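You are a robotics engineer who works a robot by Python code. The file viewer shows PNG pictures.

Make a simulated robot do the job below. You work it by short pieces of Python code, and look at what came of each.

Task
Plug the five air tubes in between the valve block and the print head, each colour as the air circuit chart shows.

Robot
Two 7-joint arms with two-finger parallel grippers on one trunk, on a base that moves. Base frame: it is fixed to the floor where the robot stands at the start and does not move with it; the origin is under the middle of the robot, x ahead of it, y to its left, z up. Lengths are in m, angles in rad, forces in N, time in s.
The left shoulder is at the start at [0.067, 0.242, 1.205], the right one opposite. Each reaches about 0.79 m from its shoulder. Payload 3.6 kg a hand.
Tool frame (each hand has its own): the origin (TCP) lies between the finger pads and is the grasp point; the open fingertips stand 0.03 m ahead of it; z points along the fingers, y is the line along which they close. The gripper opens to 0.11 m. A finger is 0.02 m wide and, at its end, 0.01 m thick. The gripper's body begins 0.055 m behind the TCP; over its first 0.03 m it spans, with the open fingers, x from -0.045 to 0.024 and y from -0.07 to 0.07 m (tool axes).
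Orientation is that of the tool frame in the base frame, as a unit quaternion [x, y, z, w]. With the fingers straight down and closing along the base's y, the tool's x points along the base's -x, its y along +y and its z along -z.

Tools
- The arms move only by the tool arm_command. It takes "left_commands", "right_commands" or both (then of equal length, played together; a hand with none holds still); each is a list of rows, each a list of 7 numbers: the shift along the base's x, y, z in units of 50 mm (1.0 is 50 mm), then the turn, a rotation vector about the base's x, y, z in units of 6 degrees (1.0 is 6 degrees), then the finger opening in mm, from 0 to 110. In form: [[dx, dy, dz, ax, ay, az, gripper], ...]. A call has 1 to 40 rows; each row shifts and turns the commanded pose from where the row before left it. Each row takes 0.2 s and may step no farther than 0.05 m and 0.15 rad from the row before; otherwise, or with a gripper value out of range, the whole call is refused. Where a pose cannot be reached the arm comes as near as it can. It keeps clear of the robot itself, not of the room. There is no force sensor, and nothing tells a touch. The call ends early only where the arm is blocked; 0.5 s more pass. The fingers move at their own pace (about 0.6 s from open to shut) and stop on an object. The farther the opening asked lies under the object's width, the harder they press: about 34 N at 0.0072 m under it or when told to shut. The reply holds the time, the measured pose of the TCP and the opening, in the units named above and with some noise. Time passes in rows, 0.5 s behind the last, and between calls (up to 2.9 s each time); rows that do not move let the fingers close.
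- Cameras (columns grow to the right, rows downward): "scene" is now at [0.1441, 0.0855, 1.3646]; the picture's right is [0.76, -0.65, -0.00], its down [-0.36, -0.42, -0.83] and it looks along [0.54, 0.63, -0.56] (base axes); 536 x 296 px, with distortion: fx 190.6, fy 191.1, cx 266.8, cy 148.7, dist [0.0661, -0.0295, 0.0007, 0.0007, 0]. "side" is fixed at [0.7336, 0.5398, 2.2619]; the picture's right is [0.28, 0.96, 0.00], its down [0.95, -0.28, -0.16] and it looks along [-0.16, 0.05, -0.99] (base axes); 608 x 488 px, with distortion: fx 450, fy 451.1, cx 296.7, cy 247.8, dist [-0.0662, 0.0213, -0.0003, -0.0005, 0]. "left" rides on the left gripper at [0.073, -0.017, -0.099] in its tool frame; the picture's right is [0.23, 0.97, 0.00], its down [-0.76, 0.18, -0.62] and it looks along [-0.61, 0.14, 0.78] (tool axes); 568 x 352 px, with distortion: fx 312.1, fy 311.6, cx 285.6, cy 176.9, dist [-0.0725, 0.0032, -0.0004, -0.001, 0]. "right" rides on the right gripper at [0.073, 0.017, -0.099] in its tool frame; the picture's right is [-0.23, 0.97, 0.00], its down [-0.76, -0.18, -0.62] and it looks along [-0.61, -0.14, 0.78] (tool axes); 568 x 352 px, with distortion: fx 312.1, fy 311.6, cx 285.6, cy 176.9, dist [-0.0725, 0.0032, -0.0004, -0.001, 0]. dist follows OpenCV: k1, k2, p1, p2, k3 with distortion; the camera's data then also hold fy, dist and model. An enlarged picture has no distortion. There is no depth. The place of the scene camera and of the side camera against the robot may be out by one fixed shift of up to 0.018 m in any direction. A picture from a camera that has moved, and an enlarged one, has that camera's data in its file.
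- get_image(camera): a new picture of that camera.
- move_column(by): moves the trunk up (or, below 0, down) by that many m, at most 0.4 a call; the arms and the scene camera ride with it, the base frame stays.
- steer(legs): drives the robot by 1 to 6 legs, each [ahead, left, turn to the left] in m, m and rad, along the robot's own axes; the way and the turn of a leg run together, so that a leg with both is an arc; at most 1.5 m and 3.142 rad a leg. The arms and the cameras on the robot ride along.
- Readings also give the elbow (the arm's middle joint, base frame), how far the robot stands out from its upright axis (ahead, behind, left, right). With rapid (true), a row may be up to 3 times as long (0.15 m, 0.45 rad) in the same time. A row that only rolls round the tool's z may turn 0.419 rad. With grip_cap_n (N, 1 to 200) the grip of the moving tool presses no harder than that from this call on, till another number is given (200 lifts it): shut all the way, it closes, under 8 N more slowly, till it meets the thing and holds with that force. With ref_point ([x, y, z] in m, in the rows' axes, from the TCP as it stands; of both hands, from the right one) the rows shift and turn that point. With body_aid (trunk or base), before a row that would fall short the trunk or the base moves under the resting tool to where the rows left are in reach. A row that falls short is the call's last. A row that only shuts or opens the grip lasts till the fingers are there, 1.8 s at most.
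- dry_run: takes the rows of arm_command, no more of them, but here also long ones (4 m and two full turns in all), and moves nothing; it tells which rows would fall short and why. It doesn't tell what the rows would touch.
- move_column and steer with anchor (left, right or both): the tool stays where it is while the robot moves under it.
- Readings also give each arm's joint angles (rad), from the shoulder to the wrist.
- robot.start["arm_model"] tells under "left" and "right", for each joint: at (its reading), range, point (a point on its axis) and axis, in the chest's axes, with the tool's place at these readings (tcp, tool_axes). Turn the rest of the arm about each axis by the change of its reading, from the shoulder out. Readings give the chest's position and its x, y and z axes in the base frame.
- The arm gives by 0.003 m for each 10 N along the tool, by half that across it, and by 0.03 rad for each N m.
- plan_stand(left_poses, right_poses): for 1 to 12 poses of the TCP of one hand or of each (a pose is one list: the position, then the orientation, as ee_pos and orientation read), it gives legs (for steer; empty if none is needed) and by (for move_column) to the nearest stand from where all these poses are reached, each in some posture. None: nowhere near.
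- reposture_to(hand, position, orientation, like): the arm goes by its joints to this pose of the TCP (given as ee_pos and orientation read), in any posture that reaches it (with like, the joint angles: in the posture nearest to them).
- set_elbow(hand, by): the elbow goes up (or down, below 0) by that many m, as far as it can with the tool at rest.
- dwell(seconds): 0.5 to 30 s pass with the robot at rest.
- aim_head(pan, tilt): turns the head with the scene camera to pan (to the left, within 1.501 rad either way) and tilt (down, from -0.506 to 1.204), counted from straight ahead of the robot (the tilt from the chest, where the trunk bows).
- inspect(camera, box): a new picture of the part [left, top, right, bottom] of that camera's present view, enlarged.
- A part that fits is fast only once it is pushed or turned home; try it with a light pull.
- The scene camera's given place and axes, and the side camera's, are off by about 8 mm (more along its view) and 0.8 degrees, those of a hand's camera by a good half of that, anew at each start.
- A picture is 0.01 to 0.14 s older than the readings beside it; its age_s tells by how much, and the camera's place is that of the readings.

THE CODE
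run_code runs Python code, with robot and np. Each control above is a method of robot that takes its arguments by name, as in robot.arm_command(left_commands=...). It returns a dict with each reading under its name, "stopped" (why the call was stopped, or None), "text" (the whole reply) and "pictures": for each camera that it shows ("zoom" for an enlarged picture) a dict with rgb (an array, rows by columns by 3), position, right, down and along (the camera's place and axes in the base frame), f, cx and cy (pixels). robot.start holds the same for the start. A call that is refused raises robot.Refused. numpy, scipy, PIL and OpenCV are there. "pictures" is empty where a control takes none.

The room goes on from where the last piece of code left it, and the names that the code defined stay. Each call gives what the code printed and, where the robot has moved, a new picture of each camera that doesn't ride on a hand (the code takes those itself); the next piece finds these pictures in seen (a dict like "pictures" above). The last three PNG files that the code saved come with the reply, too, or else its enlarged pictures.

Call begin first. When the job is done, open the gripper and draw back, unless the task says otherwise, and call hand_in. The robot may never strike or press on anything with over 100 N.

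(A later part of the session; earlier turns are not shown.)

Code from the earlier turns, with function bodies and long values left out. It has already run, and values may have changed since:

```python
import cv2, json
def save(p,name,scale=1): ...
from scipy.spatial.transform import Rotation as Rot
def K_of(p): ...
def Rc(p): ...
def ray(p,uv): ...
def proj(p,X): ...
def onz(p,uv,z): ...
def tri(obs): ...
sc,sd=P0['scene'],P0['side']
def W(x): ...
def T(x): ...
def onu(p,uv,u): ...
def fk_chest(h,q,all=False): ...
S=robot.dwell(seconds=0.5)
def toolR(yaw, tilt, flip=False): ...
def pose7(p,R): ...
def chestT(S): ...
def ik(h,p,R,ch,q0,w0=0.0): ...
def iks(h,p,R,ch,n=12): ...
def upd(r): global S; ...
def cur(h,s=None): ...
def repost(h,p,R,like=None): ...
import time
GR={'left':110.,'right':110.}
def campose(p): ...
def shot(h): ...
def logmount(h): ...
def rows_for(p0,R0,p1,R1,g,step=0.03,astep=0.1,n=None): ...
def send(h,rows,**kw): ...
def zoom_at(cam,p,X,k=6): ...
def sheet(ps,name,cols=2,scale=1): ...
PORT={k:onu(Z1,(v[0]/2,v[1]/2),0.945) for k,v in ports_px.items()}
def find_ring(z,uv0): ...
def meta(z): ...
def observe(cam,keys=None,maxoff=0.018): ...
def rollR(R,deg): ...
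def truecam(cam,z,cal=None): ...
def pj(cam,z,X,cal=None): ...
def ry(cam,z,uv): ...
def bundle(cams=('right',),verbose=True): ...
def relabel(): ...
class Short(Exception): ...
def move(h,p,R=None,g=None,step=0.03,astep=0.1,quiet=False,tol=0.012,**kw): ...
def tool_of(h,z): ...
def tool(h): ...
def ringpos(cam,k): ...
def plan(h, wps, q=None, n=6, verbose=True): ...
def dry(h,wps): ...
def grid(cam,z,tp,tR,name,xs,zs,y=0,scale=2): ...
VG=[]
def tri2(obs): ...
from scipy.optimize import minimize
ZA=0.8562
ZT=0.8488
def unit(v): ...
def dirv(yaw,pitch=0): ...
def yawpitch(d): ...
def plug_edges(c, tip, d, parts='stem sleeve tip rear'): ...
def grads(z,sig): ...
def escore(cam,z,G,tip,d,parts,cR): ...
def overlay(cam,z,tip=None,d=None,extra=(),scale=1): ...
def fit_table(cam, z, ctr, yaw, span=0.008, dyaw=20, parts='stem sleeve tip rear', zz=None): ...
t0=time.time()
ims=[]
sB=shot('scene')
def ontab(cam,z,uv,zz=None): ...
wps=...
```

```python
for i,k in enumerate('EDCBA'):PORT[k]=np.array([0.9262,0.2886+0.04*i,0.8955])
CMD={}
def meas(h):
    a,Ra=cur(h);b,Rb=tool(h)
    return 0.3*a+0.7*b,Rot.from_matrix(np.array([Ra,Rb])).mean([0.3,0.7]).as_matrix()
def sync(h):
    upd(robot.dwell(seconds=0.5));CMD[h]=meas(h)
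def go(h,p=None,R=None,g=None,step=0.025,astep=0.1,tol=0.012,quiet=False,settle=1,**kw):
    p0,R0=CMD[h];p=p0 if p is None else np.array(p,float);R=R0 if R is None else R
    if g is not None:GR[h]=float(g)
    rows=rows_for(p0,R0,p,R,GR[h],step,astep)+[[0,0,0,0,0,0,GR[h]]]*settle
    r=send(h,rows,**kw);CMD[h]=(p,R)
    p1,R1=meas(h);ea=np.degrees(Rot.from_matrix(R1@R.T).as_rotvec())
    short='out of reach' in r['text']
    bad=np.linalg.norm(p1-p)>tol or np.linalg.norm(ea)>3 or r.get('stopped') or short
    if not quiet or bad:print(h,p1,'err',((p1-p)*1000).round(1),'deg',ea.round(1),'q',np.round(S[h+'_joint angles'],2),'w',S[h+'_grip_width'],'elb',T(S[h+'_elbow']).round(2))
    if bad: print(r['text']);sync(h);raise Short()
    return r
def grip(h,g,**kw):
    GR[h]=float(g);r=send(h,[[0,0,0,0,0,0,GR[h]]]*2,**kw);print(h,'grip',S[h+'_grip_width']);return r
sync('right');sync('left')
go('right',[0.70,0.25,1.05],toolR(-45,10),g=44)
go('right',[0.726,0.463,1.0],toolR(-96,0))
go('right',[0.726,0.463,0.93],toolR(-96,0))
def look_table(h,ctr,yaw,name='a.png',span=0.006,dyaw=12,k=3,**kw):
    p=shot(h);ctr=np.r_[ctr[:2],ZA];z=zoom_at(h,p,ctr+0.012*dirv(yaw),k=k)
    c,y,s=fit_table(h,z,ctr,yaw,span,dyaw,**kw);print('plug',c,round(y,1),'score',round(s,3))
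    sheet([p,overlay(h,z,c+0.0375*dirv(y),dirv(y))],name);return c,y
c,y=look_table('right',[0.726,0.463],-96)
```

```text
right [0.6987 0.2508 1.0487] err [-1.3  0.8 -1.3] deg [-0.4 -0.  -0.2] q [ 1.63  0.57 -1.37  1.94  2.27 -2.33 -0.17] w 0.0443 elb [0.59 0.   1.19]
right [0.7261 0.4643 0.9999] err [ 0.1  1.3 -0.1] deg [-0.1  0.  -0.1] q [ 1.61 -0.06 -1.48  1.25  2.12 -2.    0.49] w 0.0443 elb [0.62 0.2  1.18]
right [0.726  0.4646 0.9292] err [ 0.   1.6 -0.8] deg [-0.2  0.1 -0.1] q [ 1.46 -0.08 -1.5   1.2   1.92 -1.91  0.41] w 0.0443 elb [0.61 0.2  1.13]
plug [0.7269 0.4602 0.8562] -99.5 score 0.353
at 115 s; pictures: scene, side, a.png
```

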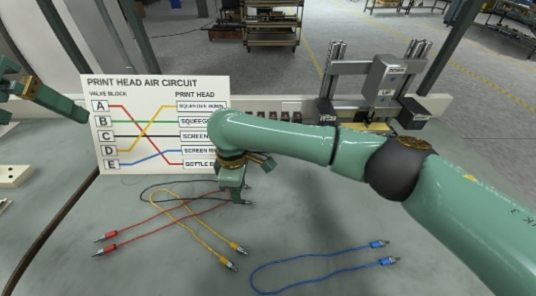

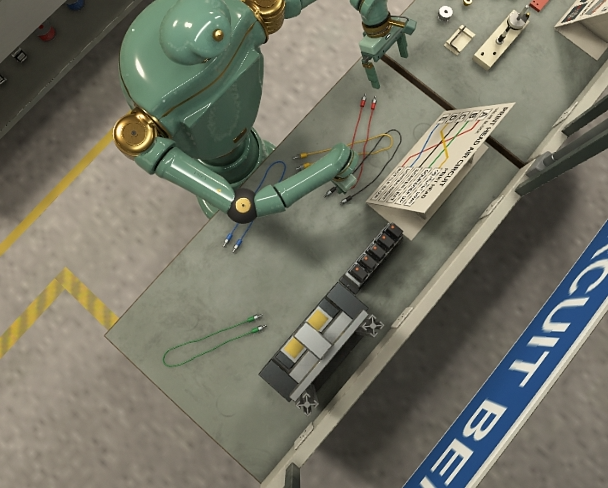

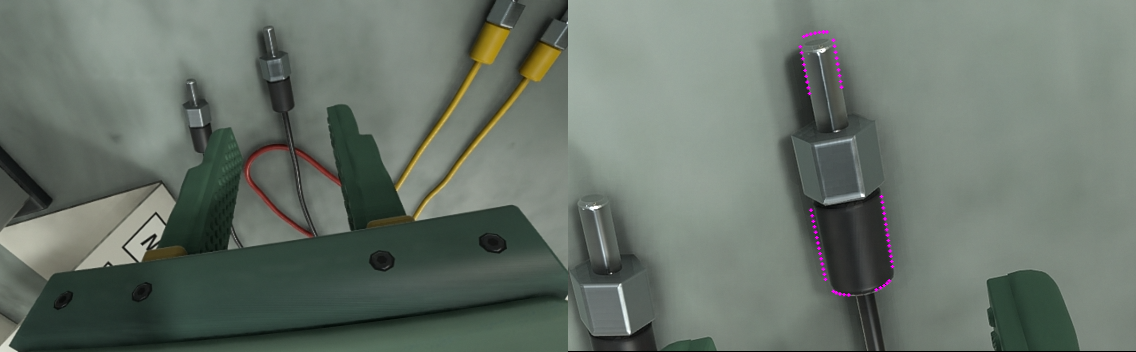

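```python
go('right',[0.7266,0.4605,0.8805],toolR(-99,0),g=36,step=0.015)
p1=shot('right')
grip('right',0);p2=shot('right')
go('right',[0.7266,0.4605,0.92],step=0.01);p3=shot('right')
tp,tR=CMD['right'];z=zoom_at('right',p3,tp+tR@[0.01,0,0.025],k=3)
sheet([p1,p2,p3,z],'a.png')
```

```text
right [0.7275 0.4614 0.8799] err [ 0.9  0.9 -0.6] deg [-0.3  0.4  0.3] q [ 1.37 -0.09 -1.52  1.13  1.81 -1.82  0.37] w 0.0361 elb [0.6 0.2 1.1]
right grip 0.0124
right [0.7281 0.461  0.9211] err [1.5 0.5 1.1] deg [-0.3  0.1 -0.1] q [ 1.44 -0.07 -1.5   1.19  1.91 -1.89  0.44] w 0.0124 elb [0.62 0.2  1.13]
at 118 s; pictures: scene, side, a.png
```

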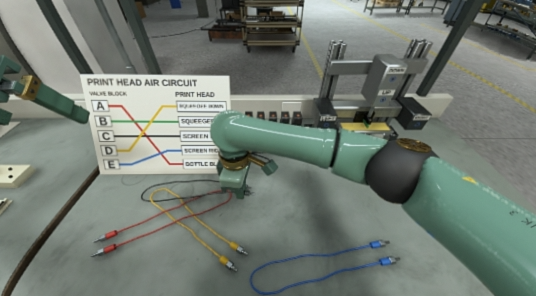

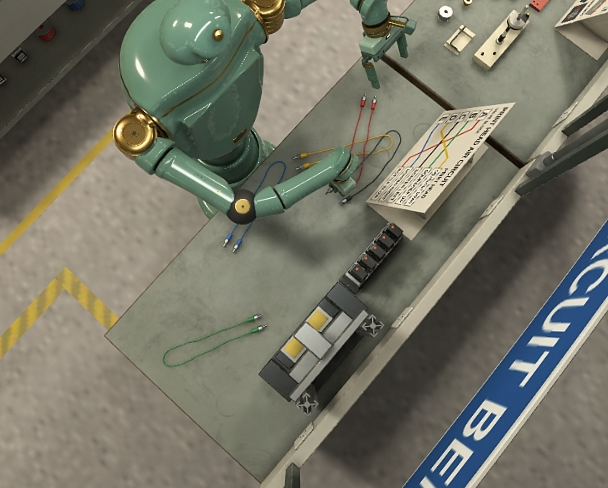

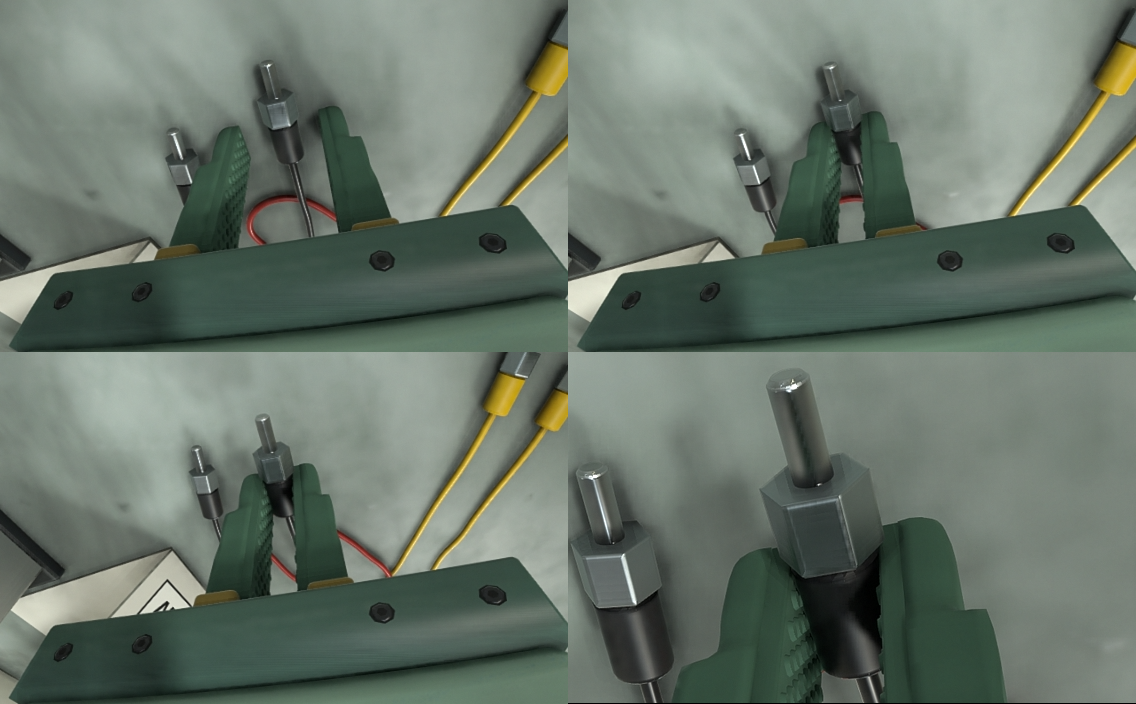

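```python
go('right',[0.7266,0.42,0.97],toolR(-90,0),step=0.015)
go('right',[0.74,0.30,0.96],toolR(-50,0),step=0.015)
go('right',[0.78,0.24,0.92],toolR(0,0),step=0.015)
def scene_zoom(box,name='b.png',cam='scene',scale=2):
    z=robot.inspect(camera=cam,box=box)['pictures']['zoom'];save(z,name,scale);return z
save(shot('right'),'a.png');scene_zoom([80,140,380,296]);
```

```text
right [0.7281 0.422  0.9692] err [ 1.5  2.  -0.8] deg [ 0.1  0.1 -0.1] q [ 1.53  0.07 -1.46  1.38  2.04 -1.99  0.37] w 0.0124 elb [0.62 0.16 1.15]
right [0.7388 0.3017 0.9595] err [-1.2  1.7 -0.5] deg [-0.3 -0.2 -0.2] q [ 1.41  0.4  -1.34  1.61  2.02 -2.1  -0.39] w 0.0124 elb [0.6  0.05 1.12]
right [0.78   0.241  0.9198] err [-0.   1.  -0.2] deg [-0.  -0.2  0.1] q [ 1.21  0.44 -1.11  1.46  1.84 -2.15 -1.52] w 0.0124 elb [0.57 0.04 1.08]
at 124 s; pictures: scene, side, a.png, b.png
```

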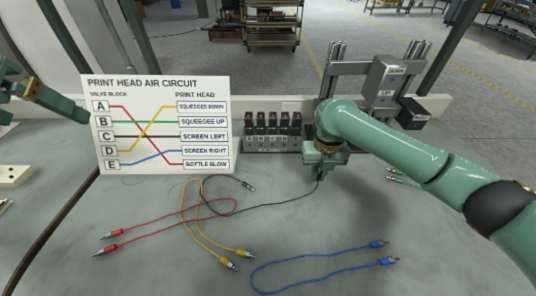

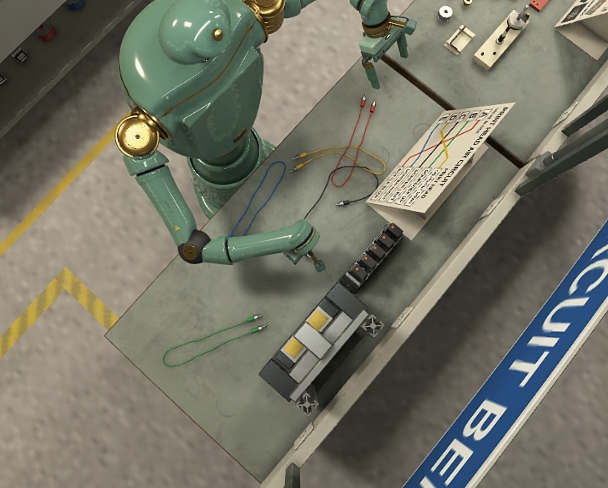

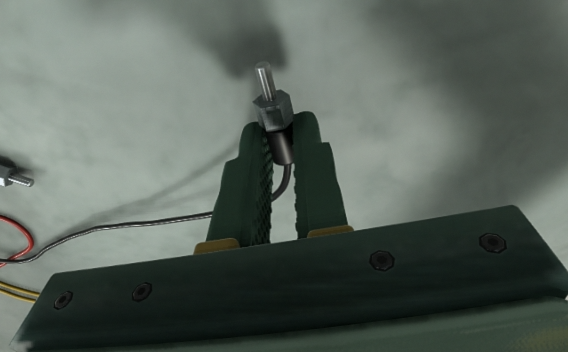

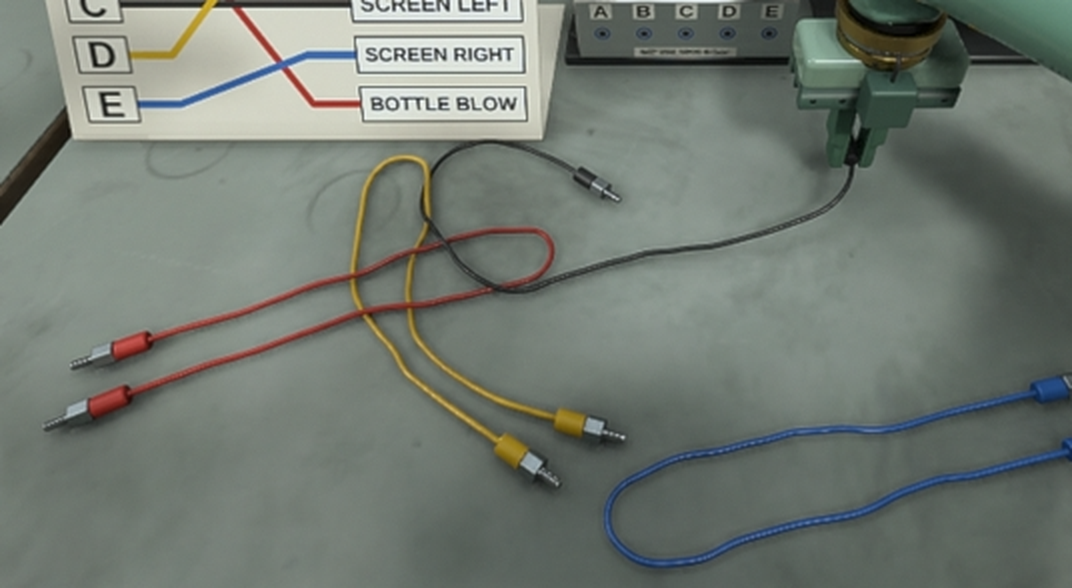

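```python
scene_zoom([170,165,260,220],'a.png');scene_zoom([320,135,400,200],'b.png','side',1.5);
```

```text
at 124 s; pictures: a.png, b.png
```

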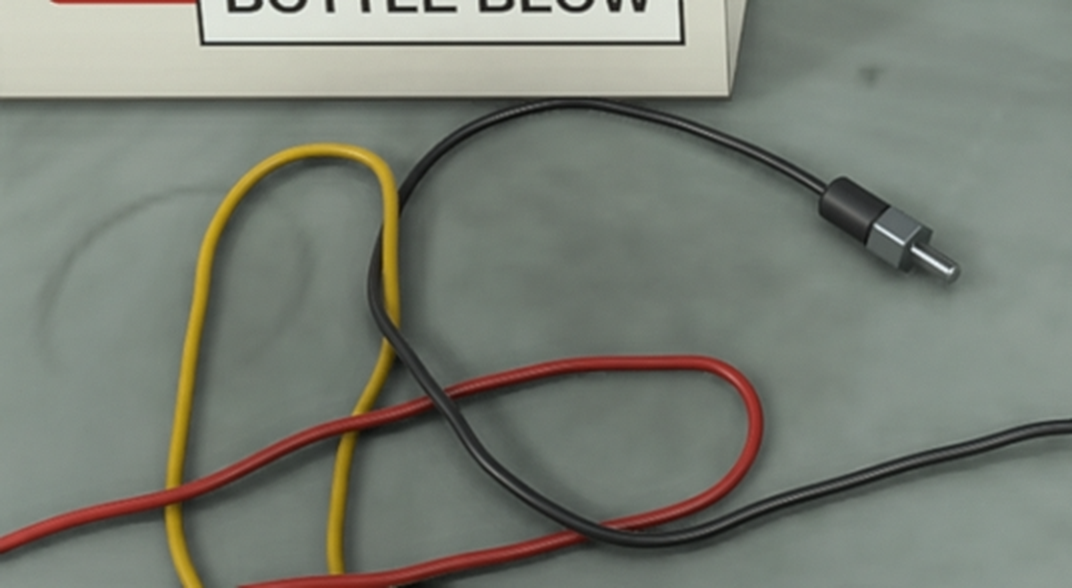

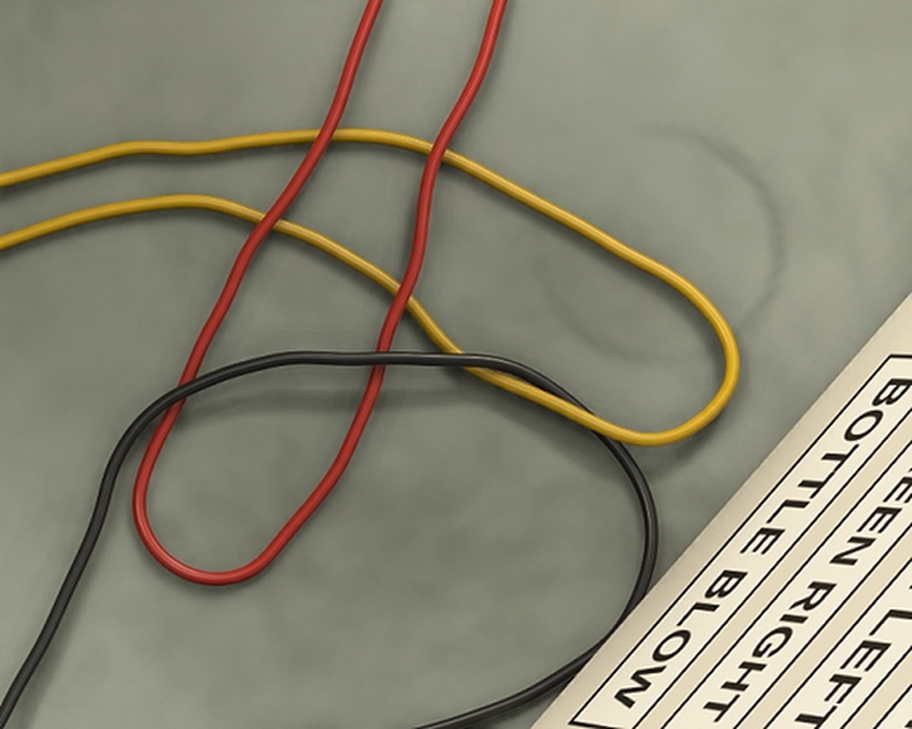

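```python
sB=shot('scene')
for n,uv in [('cross',(202,188)),('yapex',(197,178)),('yleft',(187,190)),('b2',(243,184))]:print(n,ontab('scene',sB,uv,0.852))
wps=[([0.74,0.42,1.02],toolR(0,10)),([0.75,0.55,1.2],toolR(15,45)),([0.75,0.61,1.35],toolR(25,65)),([0.75,0.61,1.55],toolR(30,85)),([0.78,0.35,1.55],toolR(15,85))]
plan('right',wps);dry('right',wps)
```

```text
cross [0.7782 0.5897 0.852 ]
yapex [0.8171 0.615  0.852 ]
yleft [0.7717 0.633  0.852 ]
b2 [0.7914 0.4652 0.852 ]
[0.74 0.42 1.02] q [ 1.66  0.11 -1.5   1.49  1.99 -1.95 -1.13] margin 0.51 err 0.0 elb [0.62 0.14 1.19] wr [0.71 0.42 1.21]
[0.75 0.55 1.2 ] q [ 1.96 -0.18 -1.41  1.4   1.63 -1.84 -1.26] margin 0.22 err 0.0 elb [0.6  0.23 1.28] wr [0.62 0.52 1.33]
[0.75 0.61 1.35] q [ 2.14 -0.3  -1.26  1.18  1.37 -1.6  -1.56] margin 0.1 err 0.0 elb [0.57 0.27 1.33] wr [0.59 0.54 1.43]
[0.75 0.61 1.55] q [ 2.44 -0.4  -1.09  0.68  1.25 -1.21 -2.01] margin 0.01 err 0.0014 elb [0.51 0.29 1.4 ] wr [0.59 0.51 1.57]
[0.78 0.35 1.55] q [ 2.24  0.27 -1.01  1.45  1.34 -1.68 -1.77] margin 0.15 err 0.0 elb [0.57 0.09 1.37] wr [0.6  0.3  1.57]
every row is in reach
at 124 s; pictures: scene, side
```

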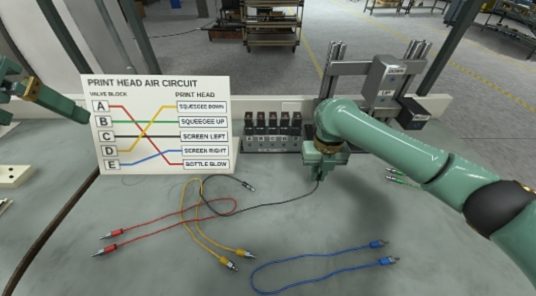

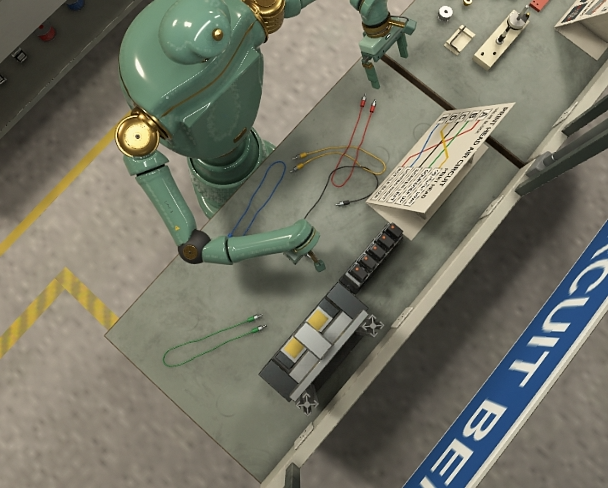

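```python
go('left',[0.70,0.92,1.10],toolR(-20,55))
for p,R in wps[:3]:go('right',p,R,step=0.015)
scene_zoom([130,130,290,240],'a.png');save(shot('left'),'b.png',1.5)
```

```text
left [0.7006 0.9208 1.0986] err [ 0.6  0.8 -1.4] deg [ 0.2 -0.2 -0. ] q [ 0.42  0.72  0.75  1.81  1.93 -2.14 -2.93] w 0.1097 elb [0.4  0.85 0.99]
right [0.7396 0.4201 1.022 ] err [-0.4  0.1  2. ] deg [ 0.1 -0.  -0.1] q [ 1.48  0.08 -1.27  1.5   1.94 -2.24 -1.03] w 0.0124 elb [0.62 0.15 1.14]
right [0.7522 0.55   1.2   ] err [ 2.2  0.  -0. ] deg [-0.1  0.1  0.2] q [ 1.71 -0.25 -1.15  1.4   1.47 -2.13 -1.28] w 0.0124 elb [0.61 0.25 1.22]
right [0.7525 0.6115 1.3498] err [ 2.5  1.5 -0.2] deg [-0.1 -0.3  0.2] q [ 2.04 -0.34 -1.12  1.16  1.25 -1.7  -1.61] w 0.0124 elb [0.58 0.27 1.31]
at 137 s; pictures: scene, side, a.png, b.png
```

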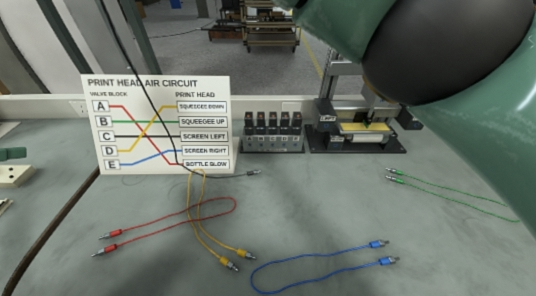

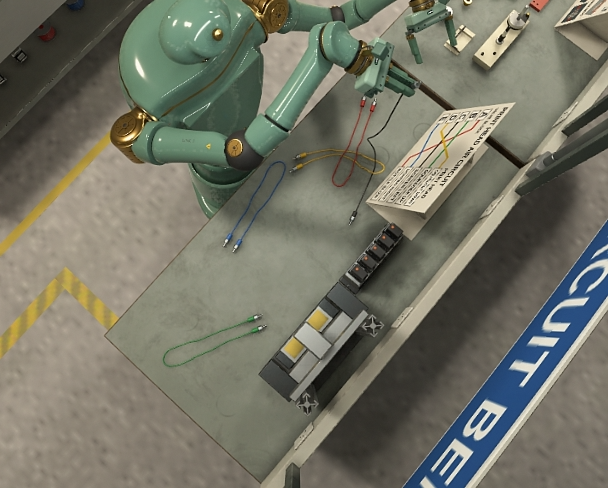

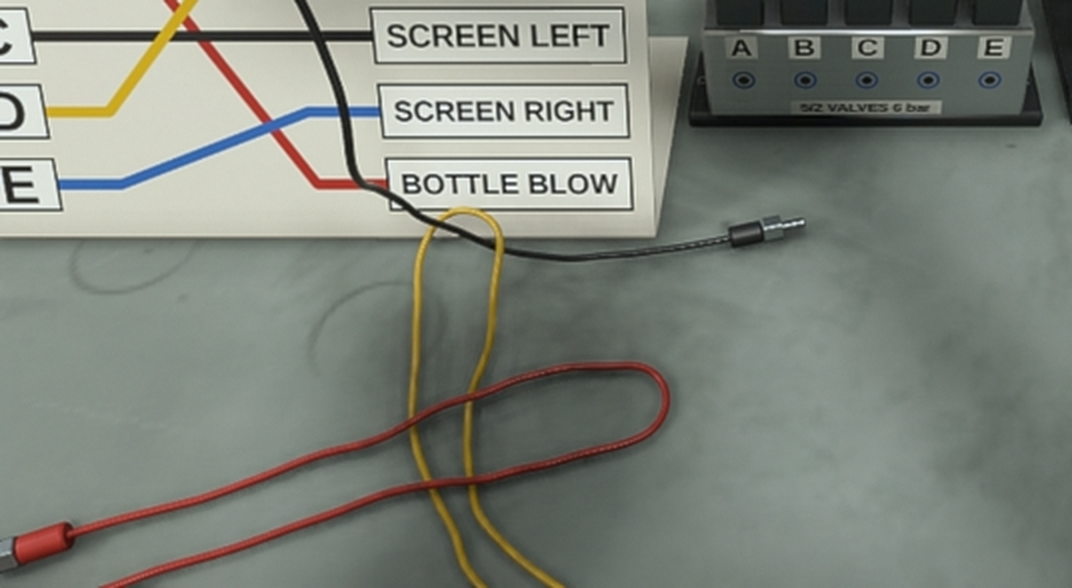

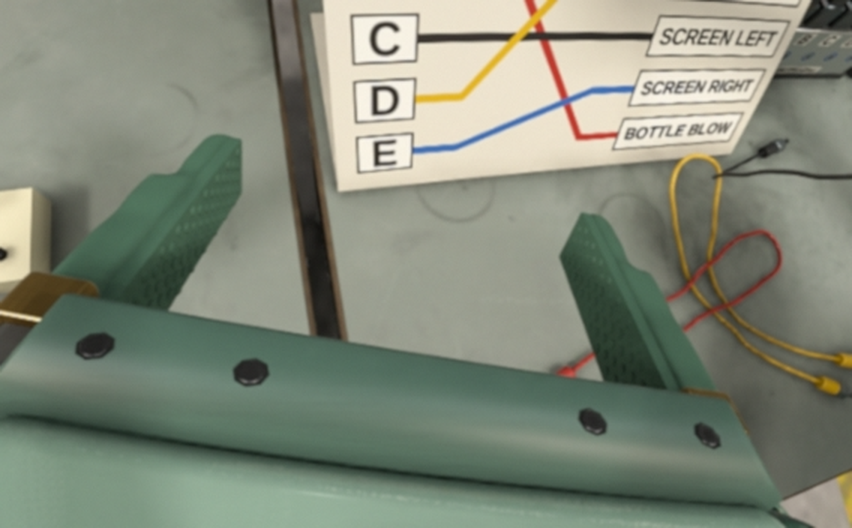

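```python
zs=[]
for zz,R in [(1.42,toolR(28,72)),(1.49,toolR(30,80))]:
    go('right',[0.75,0.61,zz],R,step=0.01);zs.append(robot.inspect(camera='scene',box=[130,130,290,240])['pictures']['zoom'])
    zs.append(robot.inspect(camera='left',box=[388,40,568,200])['pictures']['zoom'])
sheet(zs,'a.png')
```

```text
right [0.7506 0.6116 1.421 ] err [0.6 1.6 1. ] deg [0.2 0.1 0. ] q [ 2.13 -0.34 -1.04  1.08  1.21 -1.58 -1.74] w 0.0124 elb [0.56 0.28 1.34]
right [0.7507 0.6121 1.4903] err [0.7 2.1 0.3] deg [ 0.3  0.2 -0.1] q [ 2.26 -0.35 -1.03  0.94  1.16 -1.4  -1.86] w 0.0124 elb [0.55 0.28 1.37]
at 143 s; pictures: scene, side, a.png
```

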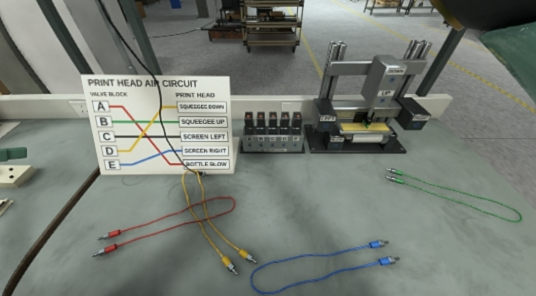

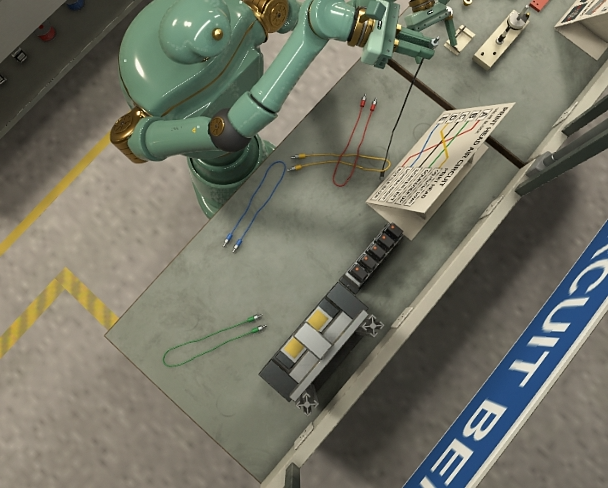

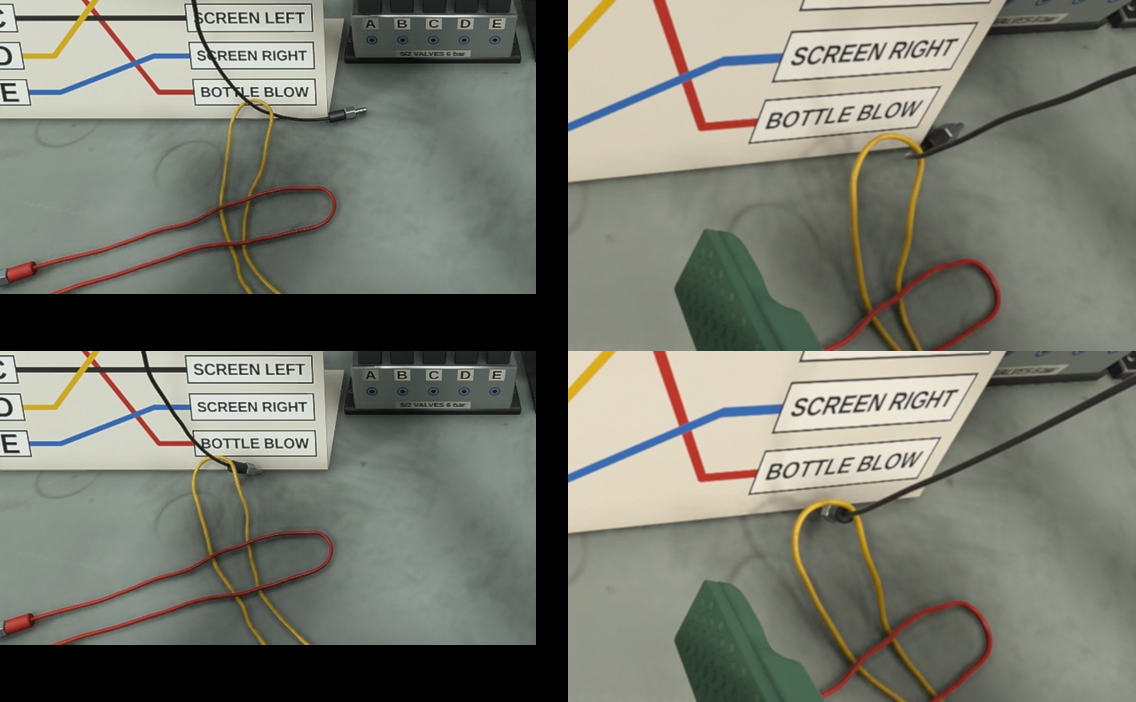

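```python
zs=[]
for i in range(2):
    r=upd(robot.move_column(by=0.05));sync('right');sync('left');print(CMD['right'][0],T(S['chest position']))
    p=shot('scene');zs.append(zoom_at('scene',p,[0.8,0.6,0.9],k=4))
    p=shot('left');zs.append(zoom_at('left',p,[0.8,0.6,0.9],k=3))
sheet(zs,'a.png')
```

```text
[0.7524 0.6125 1.5396] [0.2785 0.3909 1.2543]
[0.7513 0.6112 1.59  ] [0.2681 0.3913 1.3049]
at 153 s; pictures: scene, side, a.png
```

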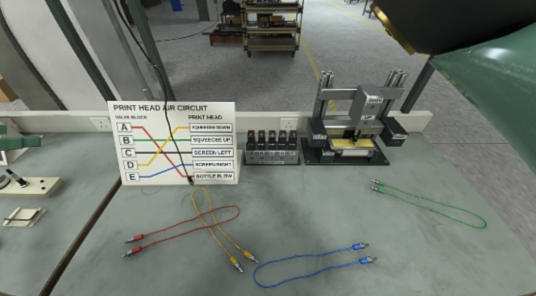

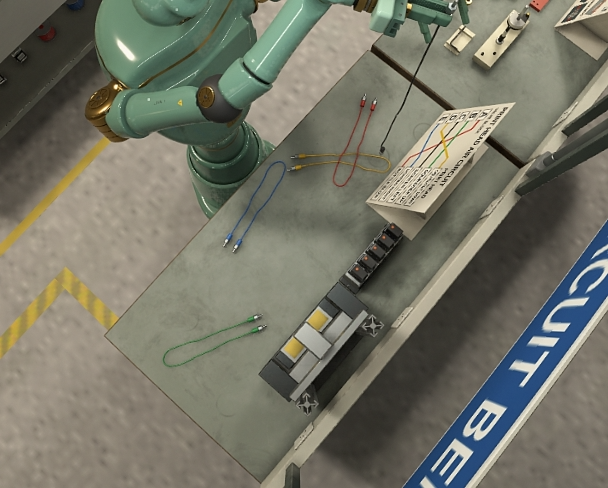

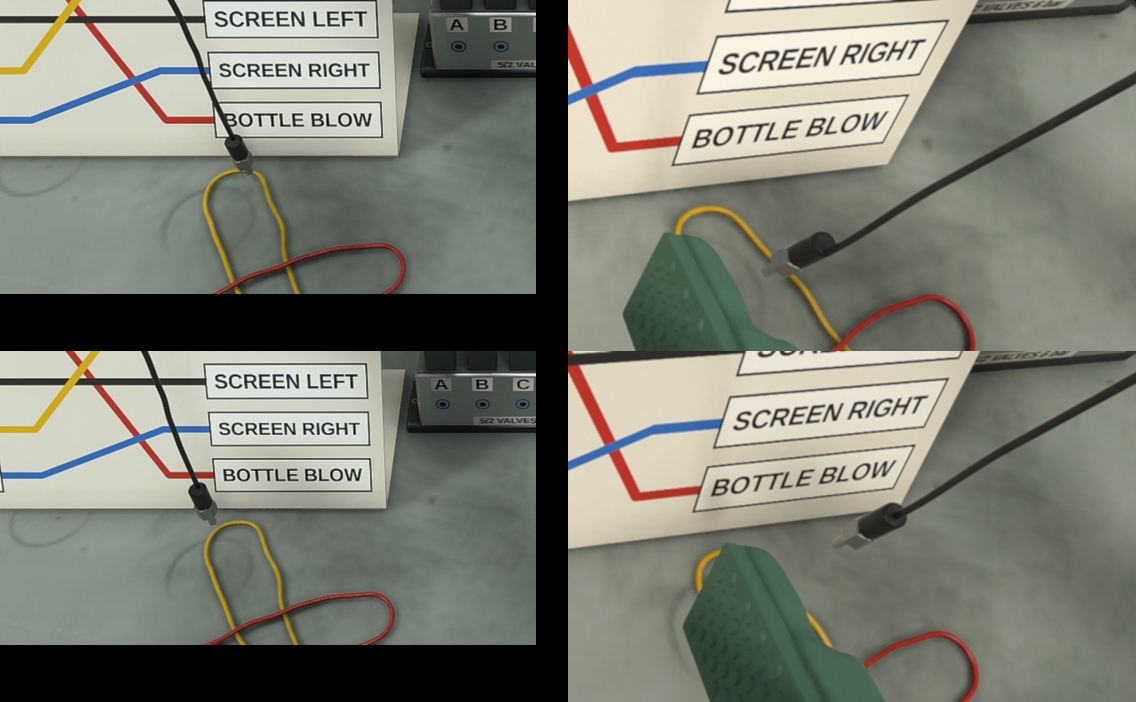

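```python
wps=[([0.79,0.37,1.58],toolR(15,80)),([0.79,0.37,1.53],toolR(15,75)),([0.74,0.35,1.44],toolR(15,55)),([0.69,0.33,1.32],toolR(10,30))]
plan('right',wps);dry('right',wps)
go('right',*wps[0],step=0.008);upd(robot.dwell(seconds=3))
for p,R in wps[1:]:go('right',p,R,step=0.01)
scene_zoom([180,130,380,260],'a.png');
```

```text
[0.79 0.37 1.58] q [ 2.07  0.27 -1.09  1.5   1.3  -1.64 -1.72] margin 0.13 err 0.0 elb [0.56 0.09 1.45] wr [0.61 0.32 1.61]
[0.79 0.37 1.53] q [ 2.02  0.31 -1.14  1.6   1.35 -1.68 -1.64] margin 0.68 err 0.0 elb [0.56 0.08 1.43] wr [0.61 0.32 1.58]
[0.74 0.35 1.44] q [ 2.06  0.42 -1.25  1.79  1.79 -1.87 -1.45] margin 0.73 err 0.0 elb [0.55 0.05 1.43] wr [0.59 0.31 1.55]
[0.69 0.33 1.32] q [ 2.07  0.47 -1.46  1.91  2.16 -1.92 -1.24] margin 0.6 err 0.0 elb [0.55 0.03 1.43] wr [0.6  0.31 1.48]
every row is in reach
right [0.79   0.368  1.5807] err [ 0.  -2.   0.7] deg [-0.   0.3  0.1] q [ 1.96  0.2  -0.91  1.49  1.23 -1.76 -1.78] w 0.0124 elb [0.57 0.11 1.42]
right [0.7913 0.3691 1.5314] err [ 1.3 -0.9  1.4] deg [0.1 0.3 0.3] q [ 1.89  0.23 -0.95  1.58  1.29 -1.83 -1.7 ] w 0.0124 elb [0.58 0.1  1.4 ]
right [0.7411 0.3482 1.4394] err [ 1.1 -1.8 -0.6] deg [-0.   0.3  0.3] q [ 1.88  0.35 -1.03  1.78  1.77 -2.11 -1.41] w 0.0124 elb [0.57 0.07 1.39]
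right [0.6939 0.3291 1.3204] err [ 3.9 -0.9  0.4] deg [-0.1  0.2  0.1] q [ 1.88  0.43 -1.25  1.9   2.18 -2.18 -1.13] w 0.0124 elb [0.57 0.04 1.39]
at 176 s; pictures: scene, side, a.png
```

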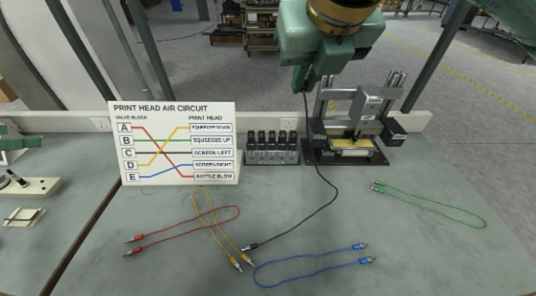

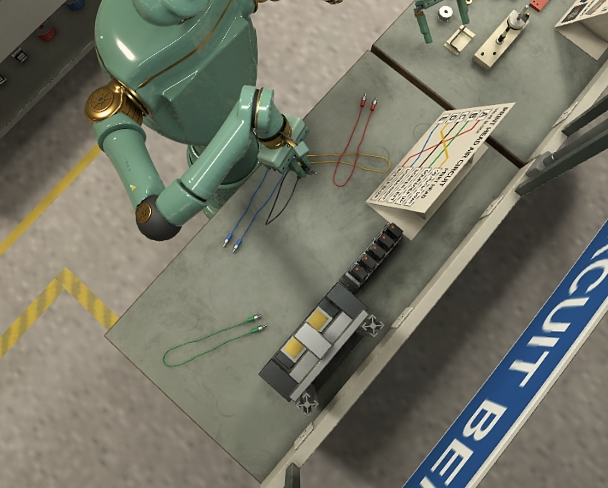

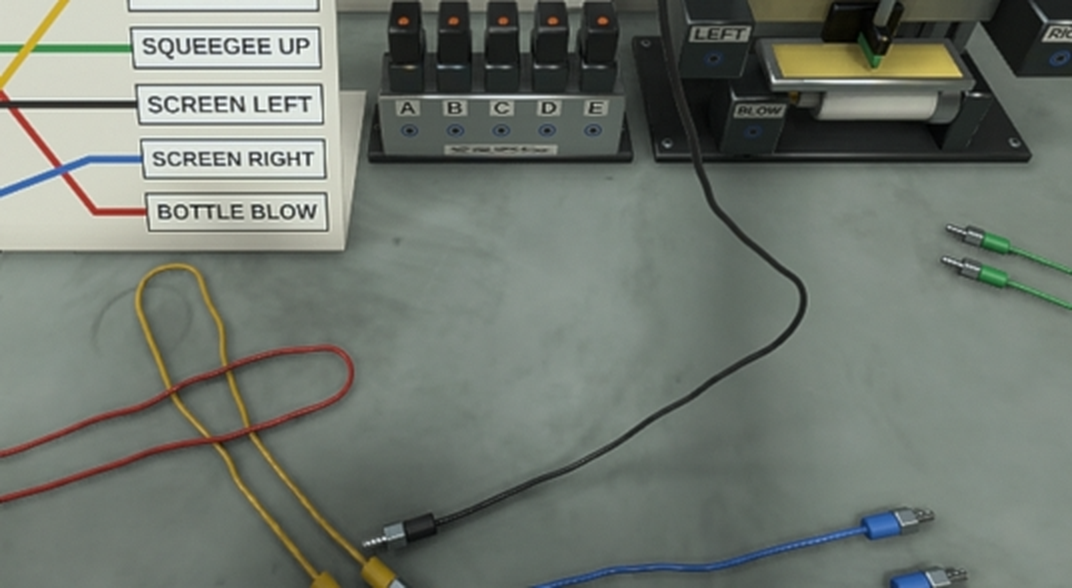

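```python
go('right',[0.76,0.20,1.28],toolR(5,15),step=0.012)
r=upd(robot.move_column(by=-0.10));sync('right');sync('left');print(CMD['right'][0],T(S['chest position']))
go('right',[0.78,0.14,1.04],toolR(0,0),step=0.012)
s1=shot('scene')
go('right',[0.79,0.14,0.92],toolR(0,0),step=0.012)
scene_zoom([180,140,420,296],'a.png');save(shot('right'),'b.png')
```

```text
right [0.7624 0.1983 1.2783] err [ 2.4 -1.7 -1.7] deg [0.2 0.  0. ] q [ 1.74  0.63 -1.21  1.61  2.3  -2.29 -1.45] w 0.0124 elb [ 0.55 -0.01  1.34]
[0.7614 0.1977 1.1797] [0.2921 0.3909 1.2054]
right [0.779  0.1415 1.0396] err [-1.   1.5 -0.4] deg [-0.1 -0.6  0.3] q [ 1.64  0.75 -1.38  1.57  2.23 -2.11 -1.62] w 0.0124 elb [ 0.56 -0.04  1.19]
right [0.7898 0.1404 0.9218] err [-0.2  0.4  1.8] deg [-0.  -0.6  0.3] q [ 1.37  0.7  -1.34  1.46  1.91 -1.87 -1.82] w 0.0124 elb [ 0.55 -0.03  1.12]
at 189 s; pictures: scene, side, a.png, b.png
```

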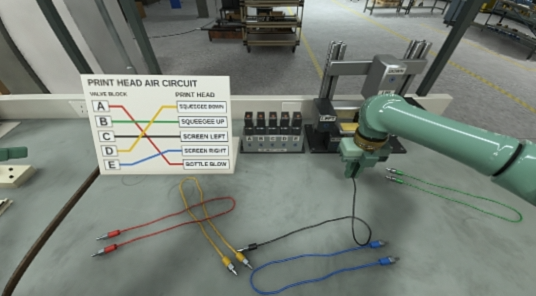

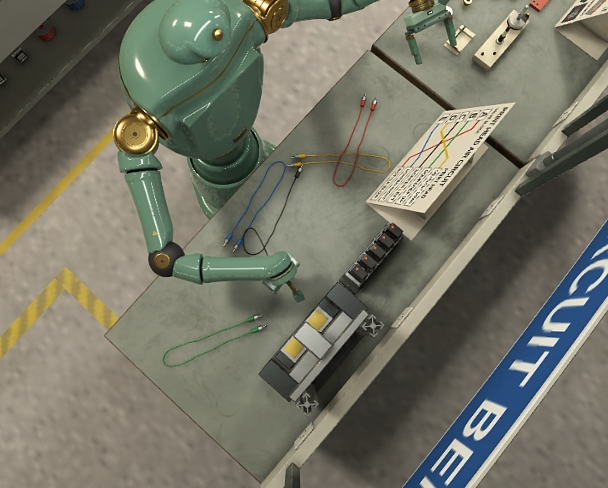

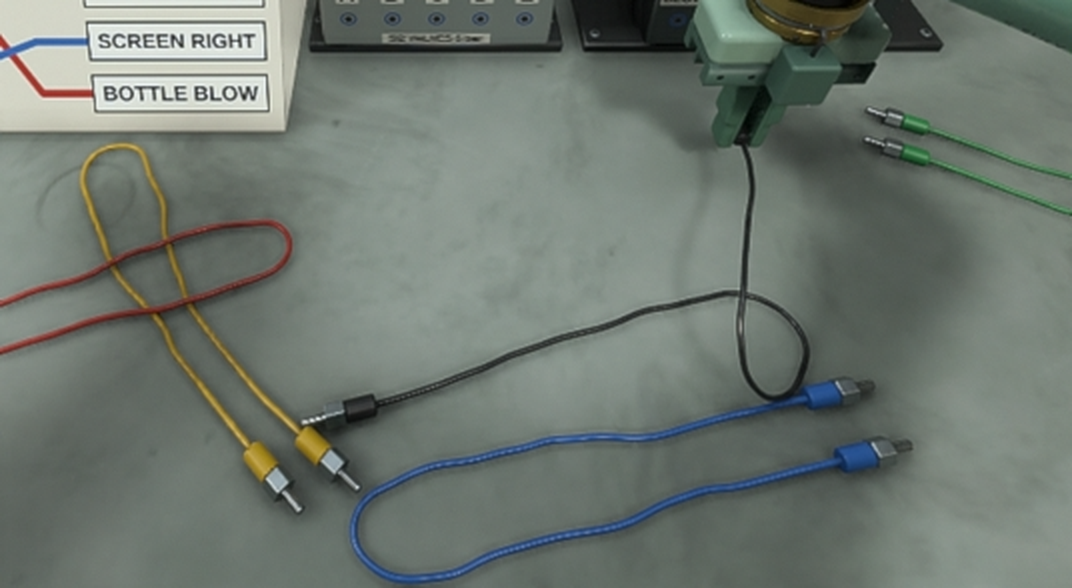

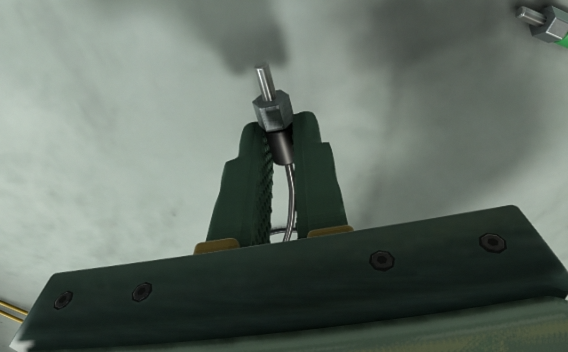

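```python
def lean_pose(c,yaw,tilt=45,back=0.001,clear=0.001):
    R=toolR(yaw,tilt);corner=np.r_[(np.array(c[:2])-back*dirv(yaw)[:2]),ZT+clear]
    f=np.radians(tilt)
    return corner-R@np.array([-0.01*min(1,tilt/45),0,0.03])+[0,0,0.01*(1-min(1,tilt/45))*np.sin(f)],R
go('right',[0.79,0.14,0.8805],step=0.01)
grip('right',24);p1=shot('right')
for t in (15,30,45):
    p,R=lean_pose([0.79,0.14],0,t,clear=0.004);go('right',p,R,settle=0,quiet=t<45)
c,y=look_table('right',[0.79,0.14],0)
save(p1,'b.png')
```

```text
right [0.7903 0.1406 0.8797] err [ 0.3  0.6 -0.8] deg [-0.  -0.6  0.4] q [ 1.28  0.67 -1.33  1.4   1.81 -1.79 -1.89] w 0.0124 elb [ 0.55 -0.03  1.1 ]
right grip 0.0241
right [0.7743 0.1407 0.8828] err [-0.6  0.7  1.7] deg [-0.  -0.3  0.2] q [ 0.96  0.94 -1.29  1.98  0.65 -1.28 -1.54] w 0.0241 elb [ 0.47 -0.09  1.07]
plug [0.7951 0.138  0.8562] 13.0 score 0.214
at 195 s; pictures: scene, side, a.png, b.png
```

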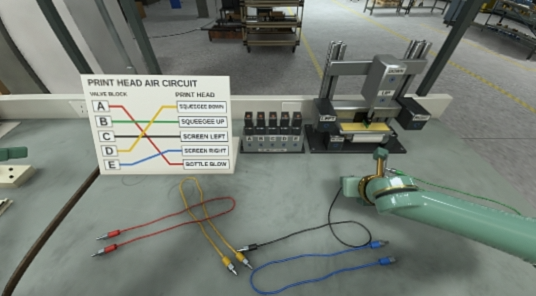

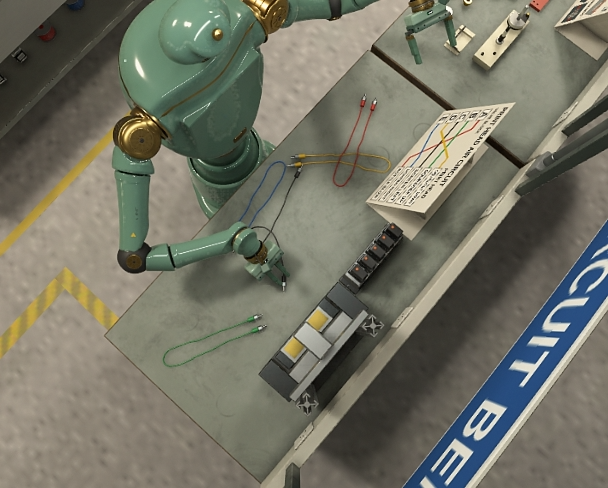

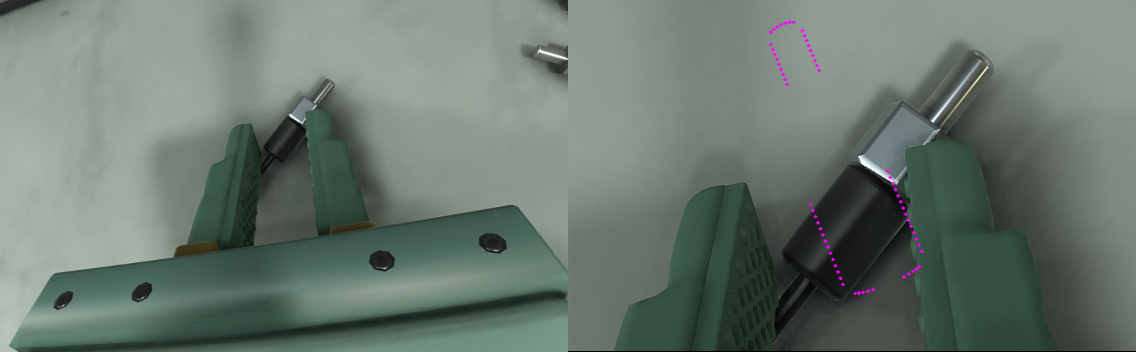

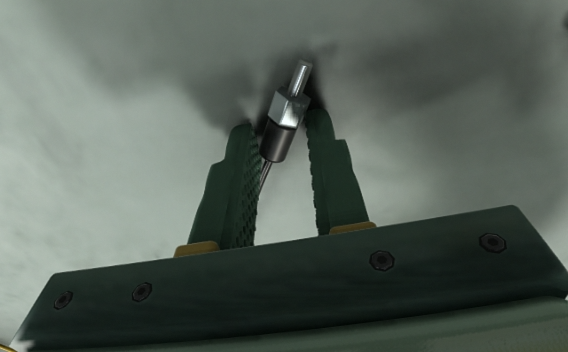

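```python
c,y=look_table('right',[0.795,0.14],-45,dyaw=16)
p,R=lean_pose(c,y,45,clear=0.004);plan('right',[(p,R)]);dry('right',[(p,R)])
```

```text
plug [0.794  0.1407 0.8562] -42.5 score 0.365
[0.7828 0.1509 0.8811] q [ 0.83  0.52 -1.03  1.76  0.84 -2.21 -0.78] margin 0.54 err 0.0 elb [0.5  0.02 1.  ] wr [0.68 0.24 1.02]
every row is in reach
at 195 s; pictures: scene, side, a.png
```

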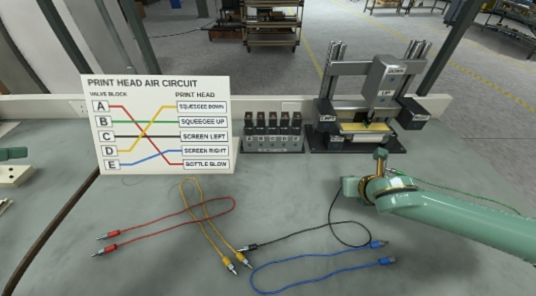

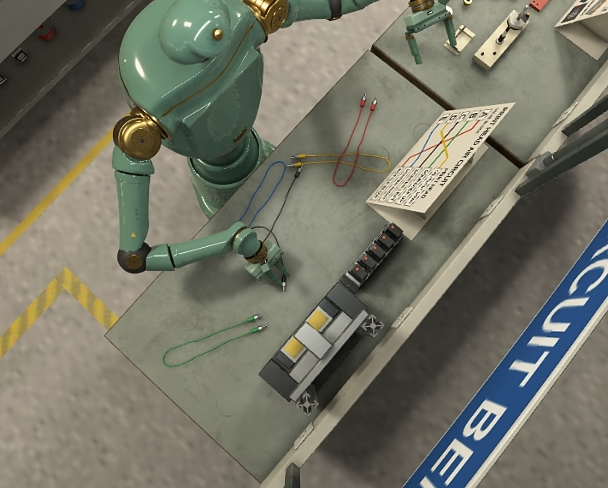

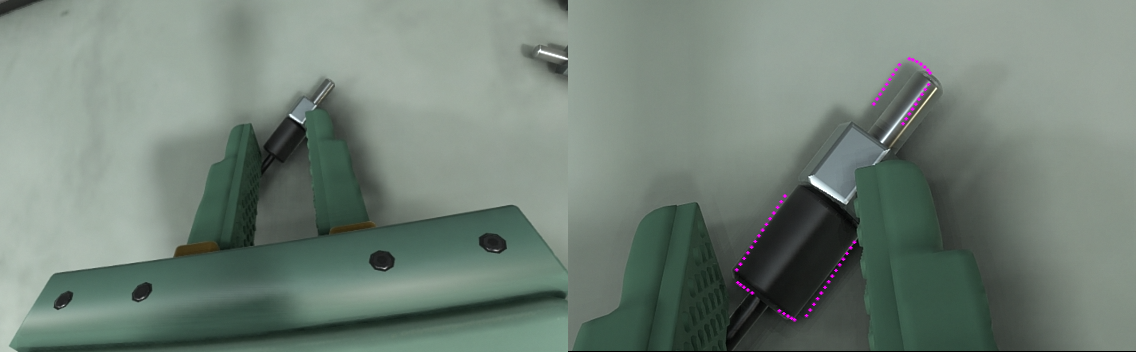

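```python
p,R=lean_pose(c,-22,45,clear=0.004);go('right',p,R,g=28,astep=0.07,quiet=True)
p,R=lean_pose(c,-45,45,clear=0.004);go('right',p,R,astep=0.07)
c,y=look_table('right',c,-48,dyaw=20)
```

```text
right [0.7829 0.1524 0.882 ] err [-0.3  1.   0.9] deg [-0.3  0.1  0.1] q [ 0.87  0.51 -1.07  1.74  0.9  -2.26 -0.7 ] w 0.028 elb [0.51 0.02 1.  ]
plug [0.7939 0.1404 0.8562] -48.0 score 0.303
at 198 s; pictures: scene, side, a.png
```

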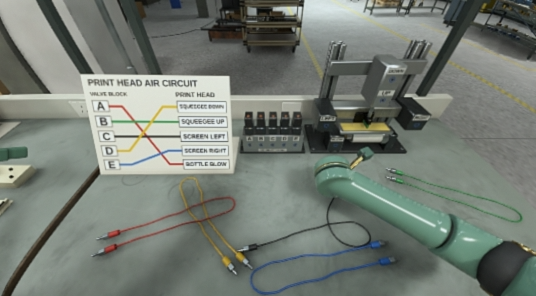

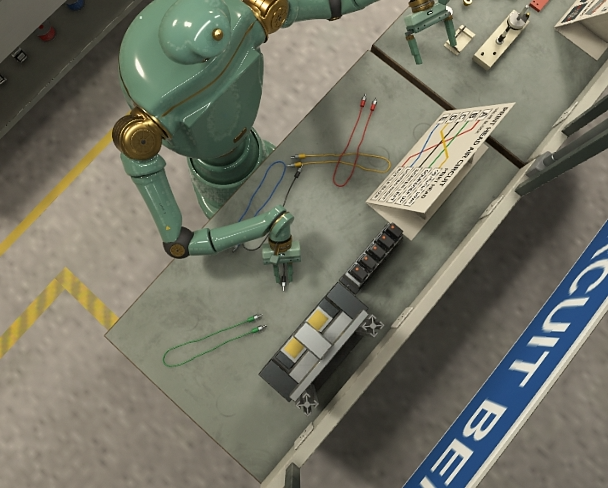

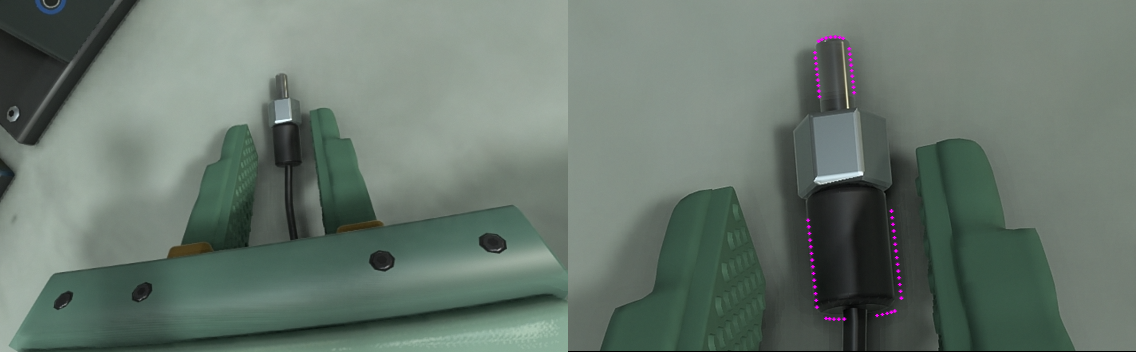

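```python
p,R=lean_pose(c,-49,45,clear=0.0003);go('right',p,R)
grip('right',0);p1=shot('right')
go('right',p+[0,0,0.05],step=0.01)
p2=shot('right');tp,tR=CMD['right'];z=zoom_at('right',p2,tp+tR@[0.007,0,0.035],k=3.5)
sheet([p1,z],'a.png')
ch=chestT(S)
print(S['left_joint angles'])
for pos,R in [([0.78,0.42,0.98],toolR(-60,80)),([0.72,0.56,0.96],toolR(-45,85))]:
    for o in iks('left',pos,R,ch):print(o[0].round(2),round(o[1],2),o[2].round(2),o[3].round(2))
    print()
```

```text
right [0.7843 0.1525 0.8787] err [0.3 0.7 1.3] deg [-0.3  0.   0.1] q [ 0.86  0.47 -1.04  1.69  0.91 -2.32 -0.63] w 0.0281 elb [0.51 0.03 1.  ]
right grip 0.0121
right [0.7839 0.1503 0.9275] err [-0.1 -1.5  0.1] deg [-0.3  0.1  0.2] q [ 0.87  0.45 -0.93  1.78  1.06 -2.55 -0.58] w 0.0121 elb [0.52 0.03 1.  ]
[0.248, 0.857, 0.714, 1.815, 1.923, -1.869, -3.002]
[ 1.2   0.74 -1.53  1.79 -0.94 -0.06 -1.02] 0.72 [0.53 0.82 1.08] [0.69 0.58 1.01]
[ 0.82  0.64 -1.01  1.79 -1.87  0.32 -0.54] 0.72 [0.49 0.8  1.01] [0.69 0.58 1.01]
[ 0.5   0.33 -0.48  1.79  1.46 -0.84  2.65] 0.35 [0.44 0.72 0.93] [0.69 0.58 1.01]

[ 0.06  0.65 -0.25  2.06  1.57 -0.46  2.43] 0.45 [0.32 0.82 0.95] [0.59 0.69 0.98]
[ 0.31  0.98 -0.69  2.06 -0.67 -0.01 -1.63] 0.45 [0.37 0.88 1.02] [0.59 0.69 0.98]
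[ 0.32  0.99 -0.7   2.06  1.94  0.01  2.04] 0.45 [0.37 0.88 1.02] [0.59 0.69 0.98]
[ 0.31  0.99 -0.7   2.06 -1.1  -0.01 -1.19] 0.45 [0.37 0.88 1.02] [0.59 0.69 0.98]
[ 0.49  1.07 -0.94  2.06 -1.46 -0.16 -0.68] 0.45 [0.39 0.89 1.05] [0.59 0.69 0.98]
at 201 s; pictures: scene, side, a.png
```

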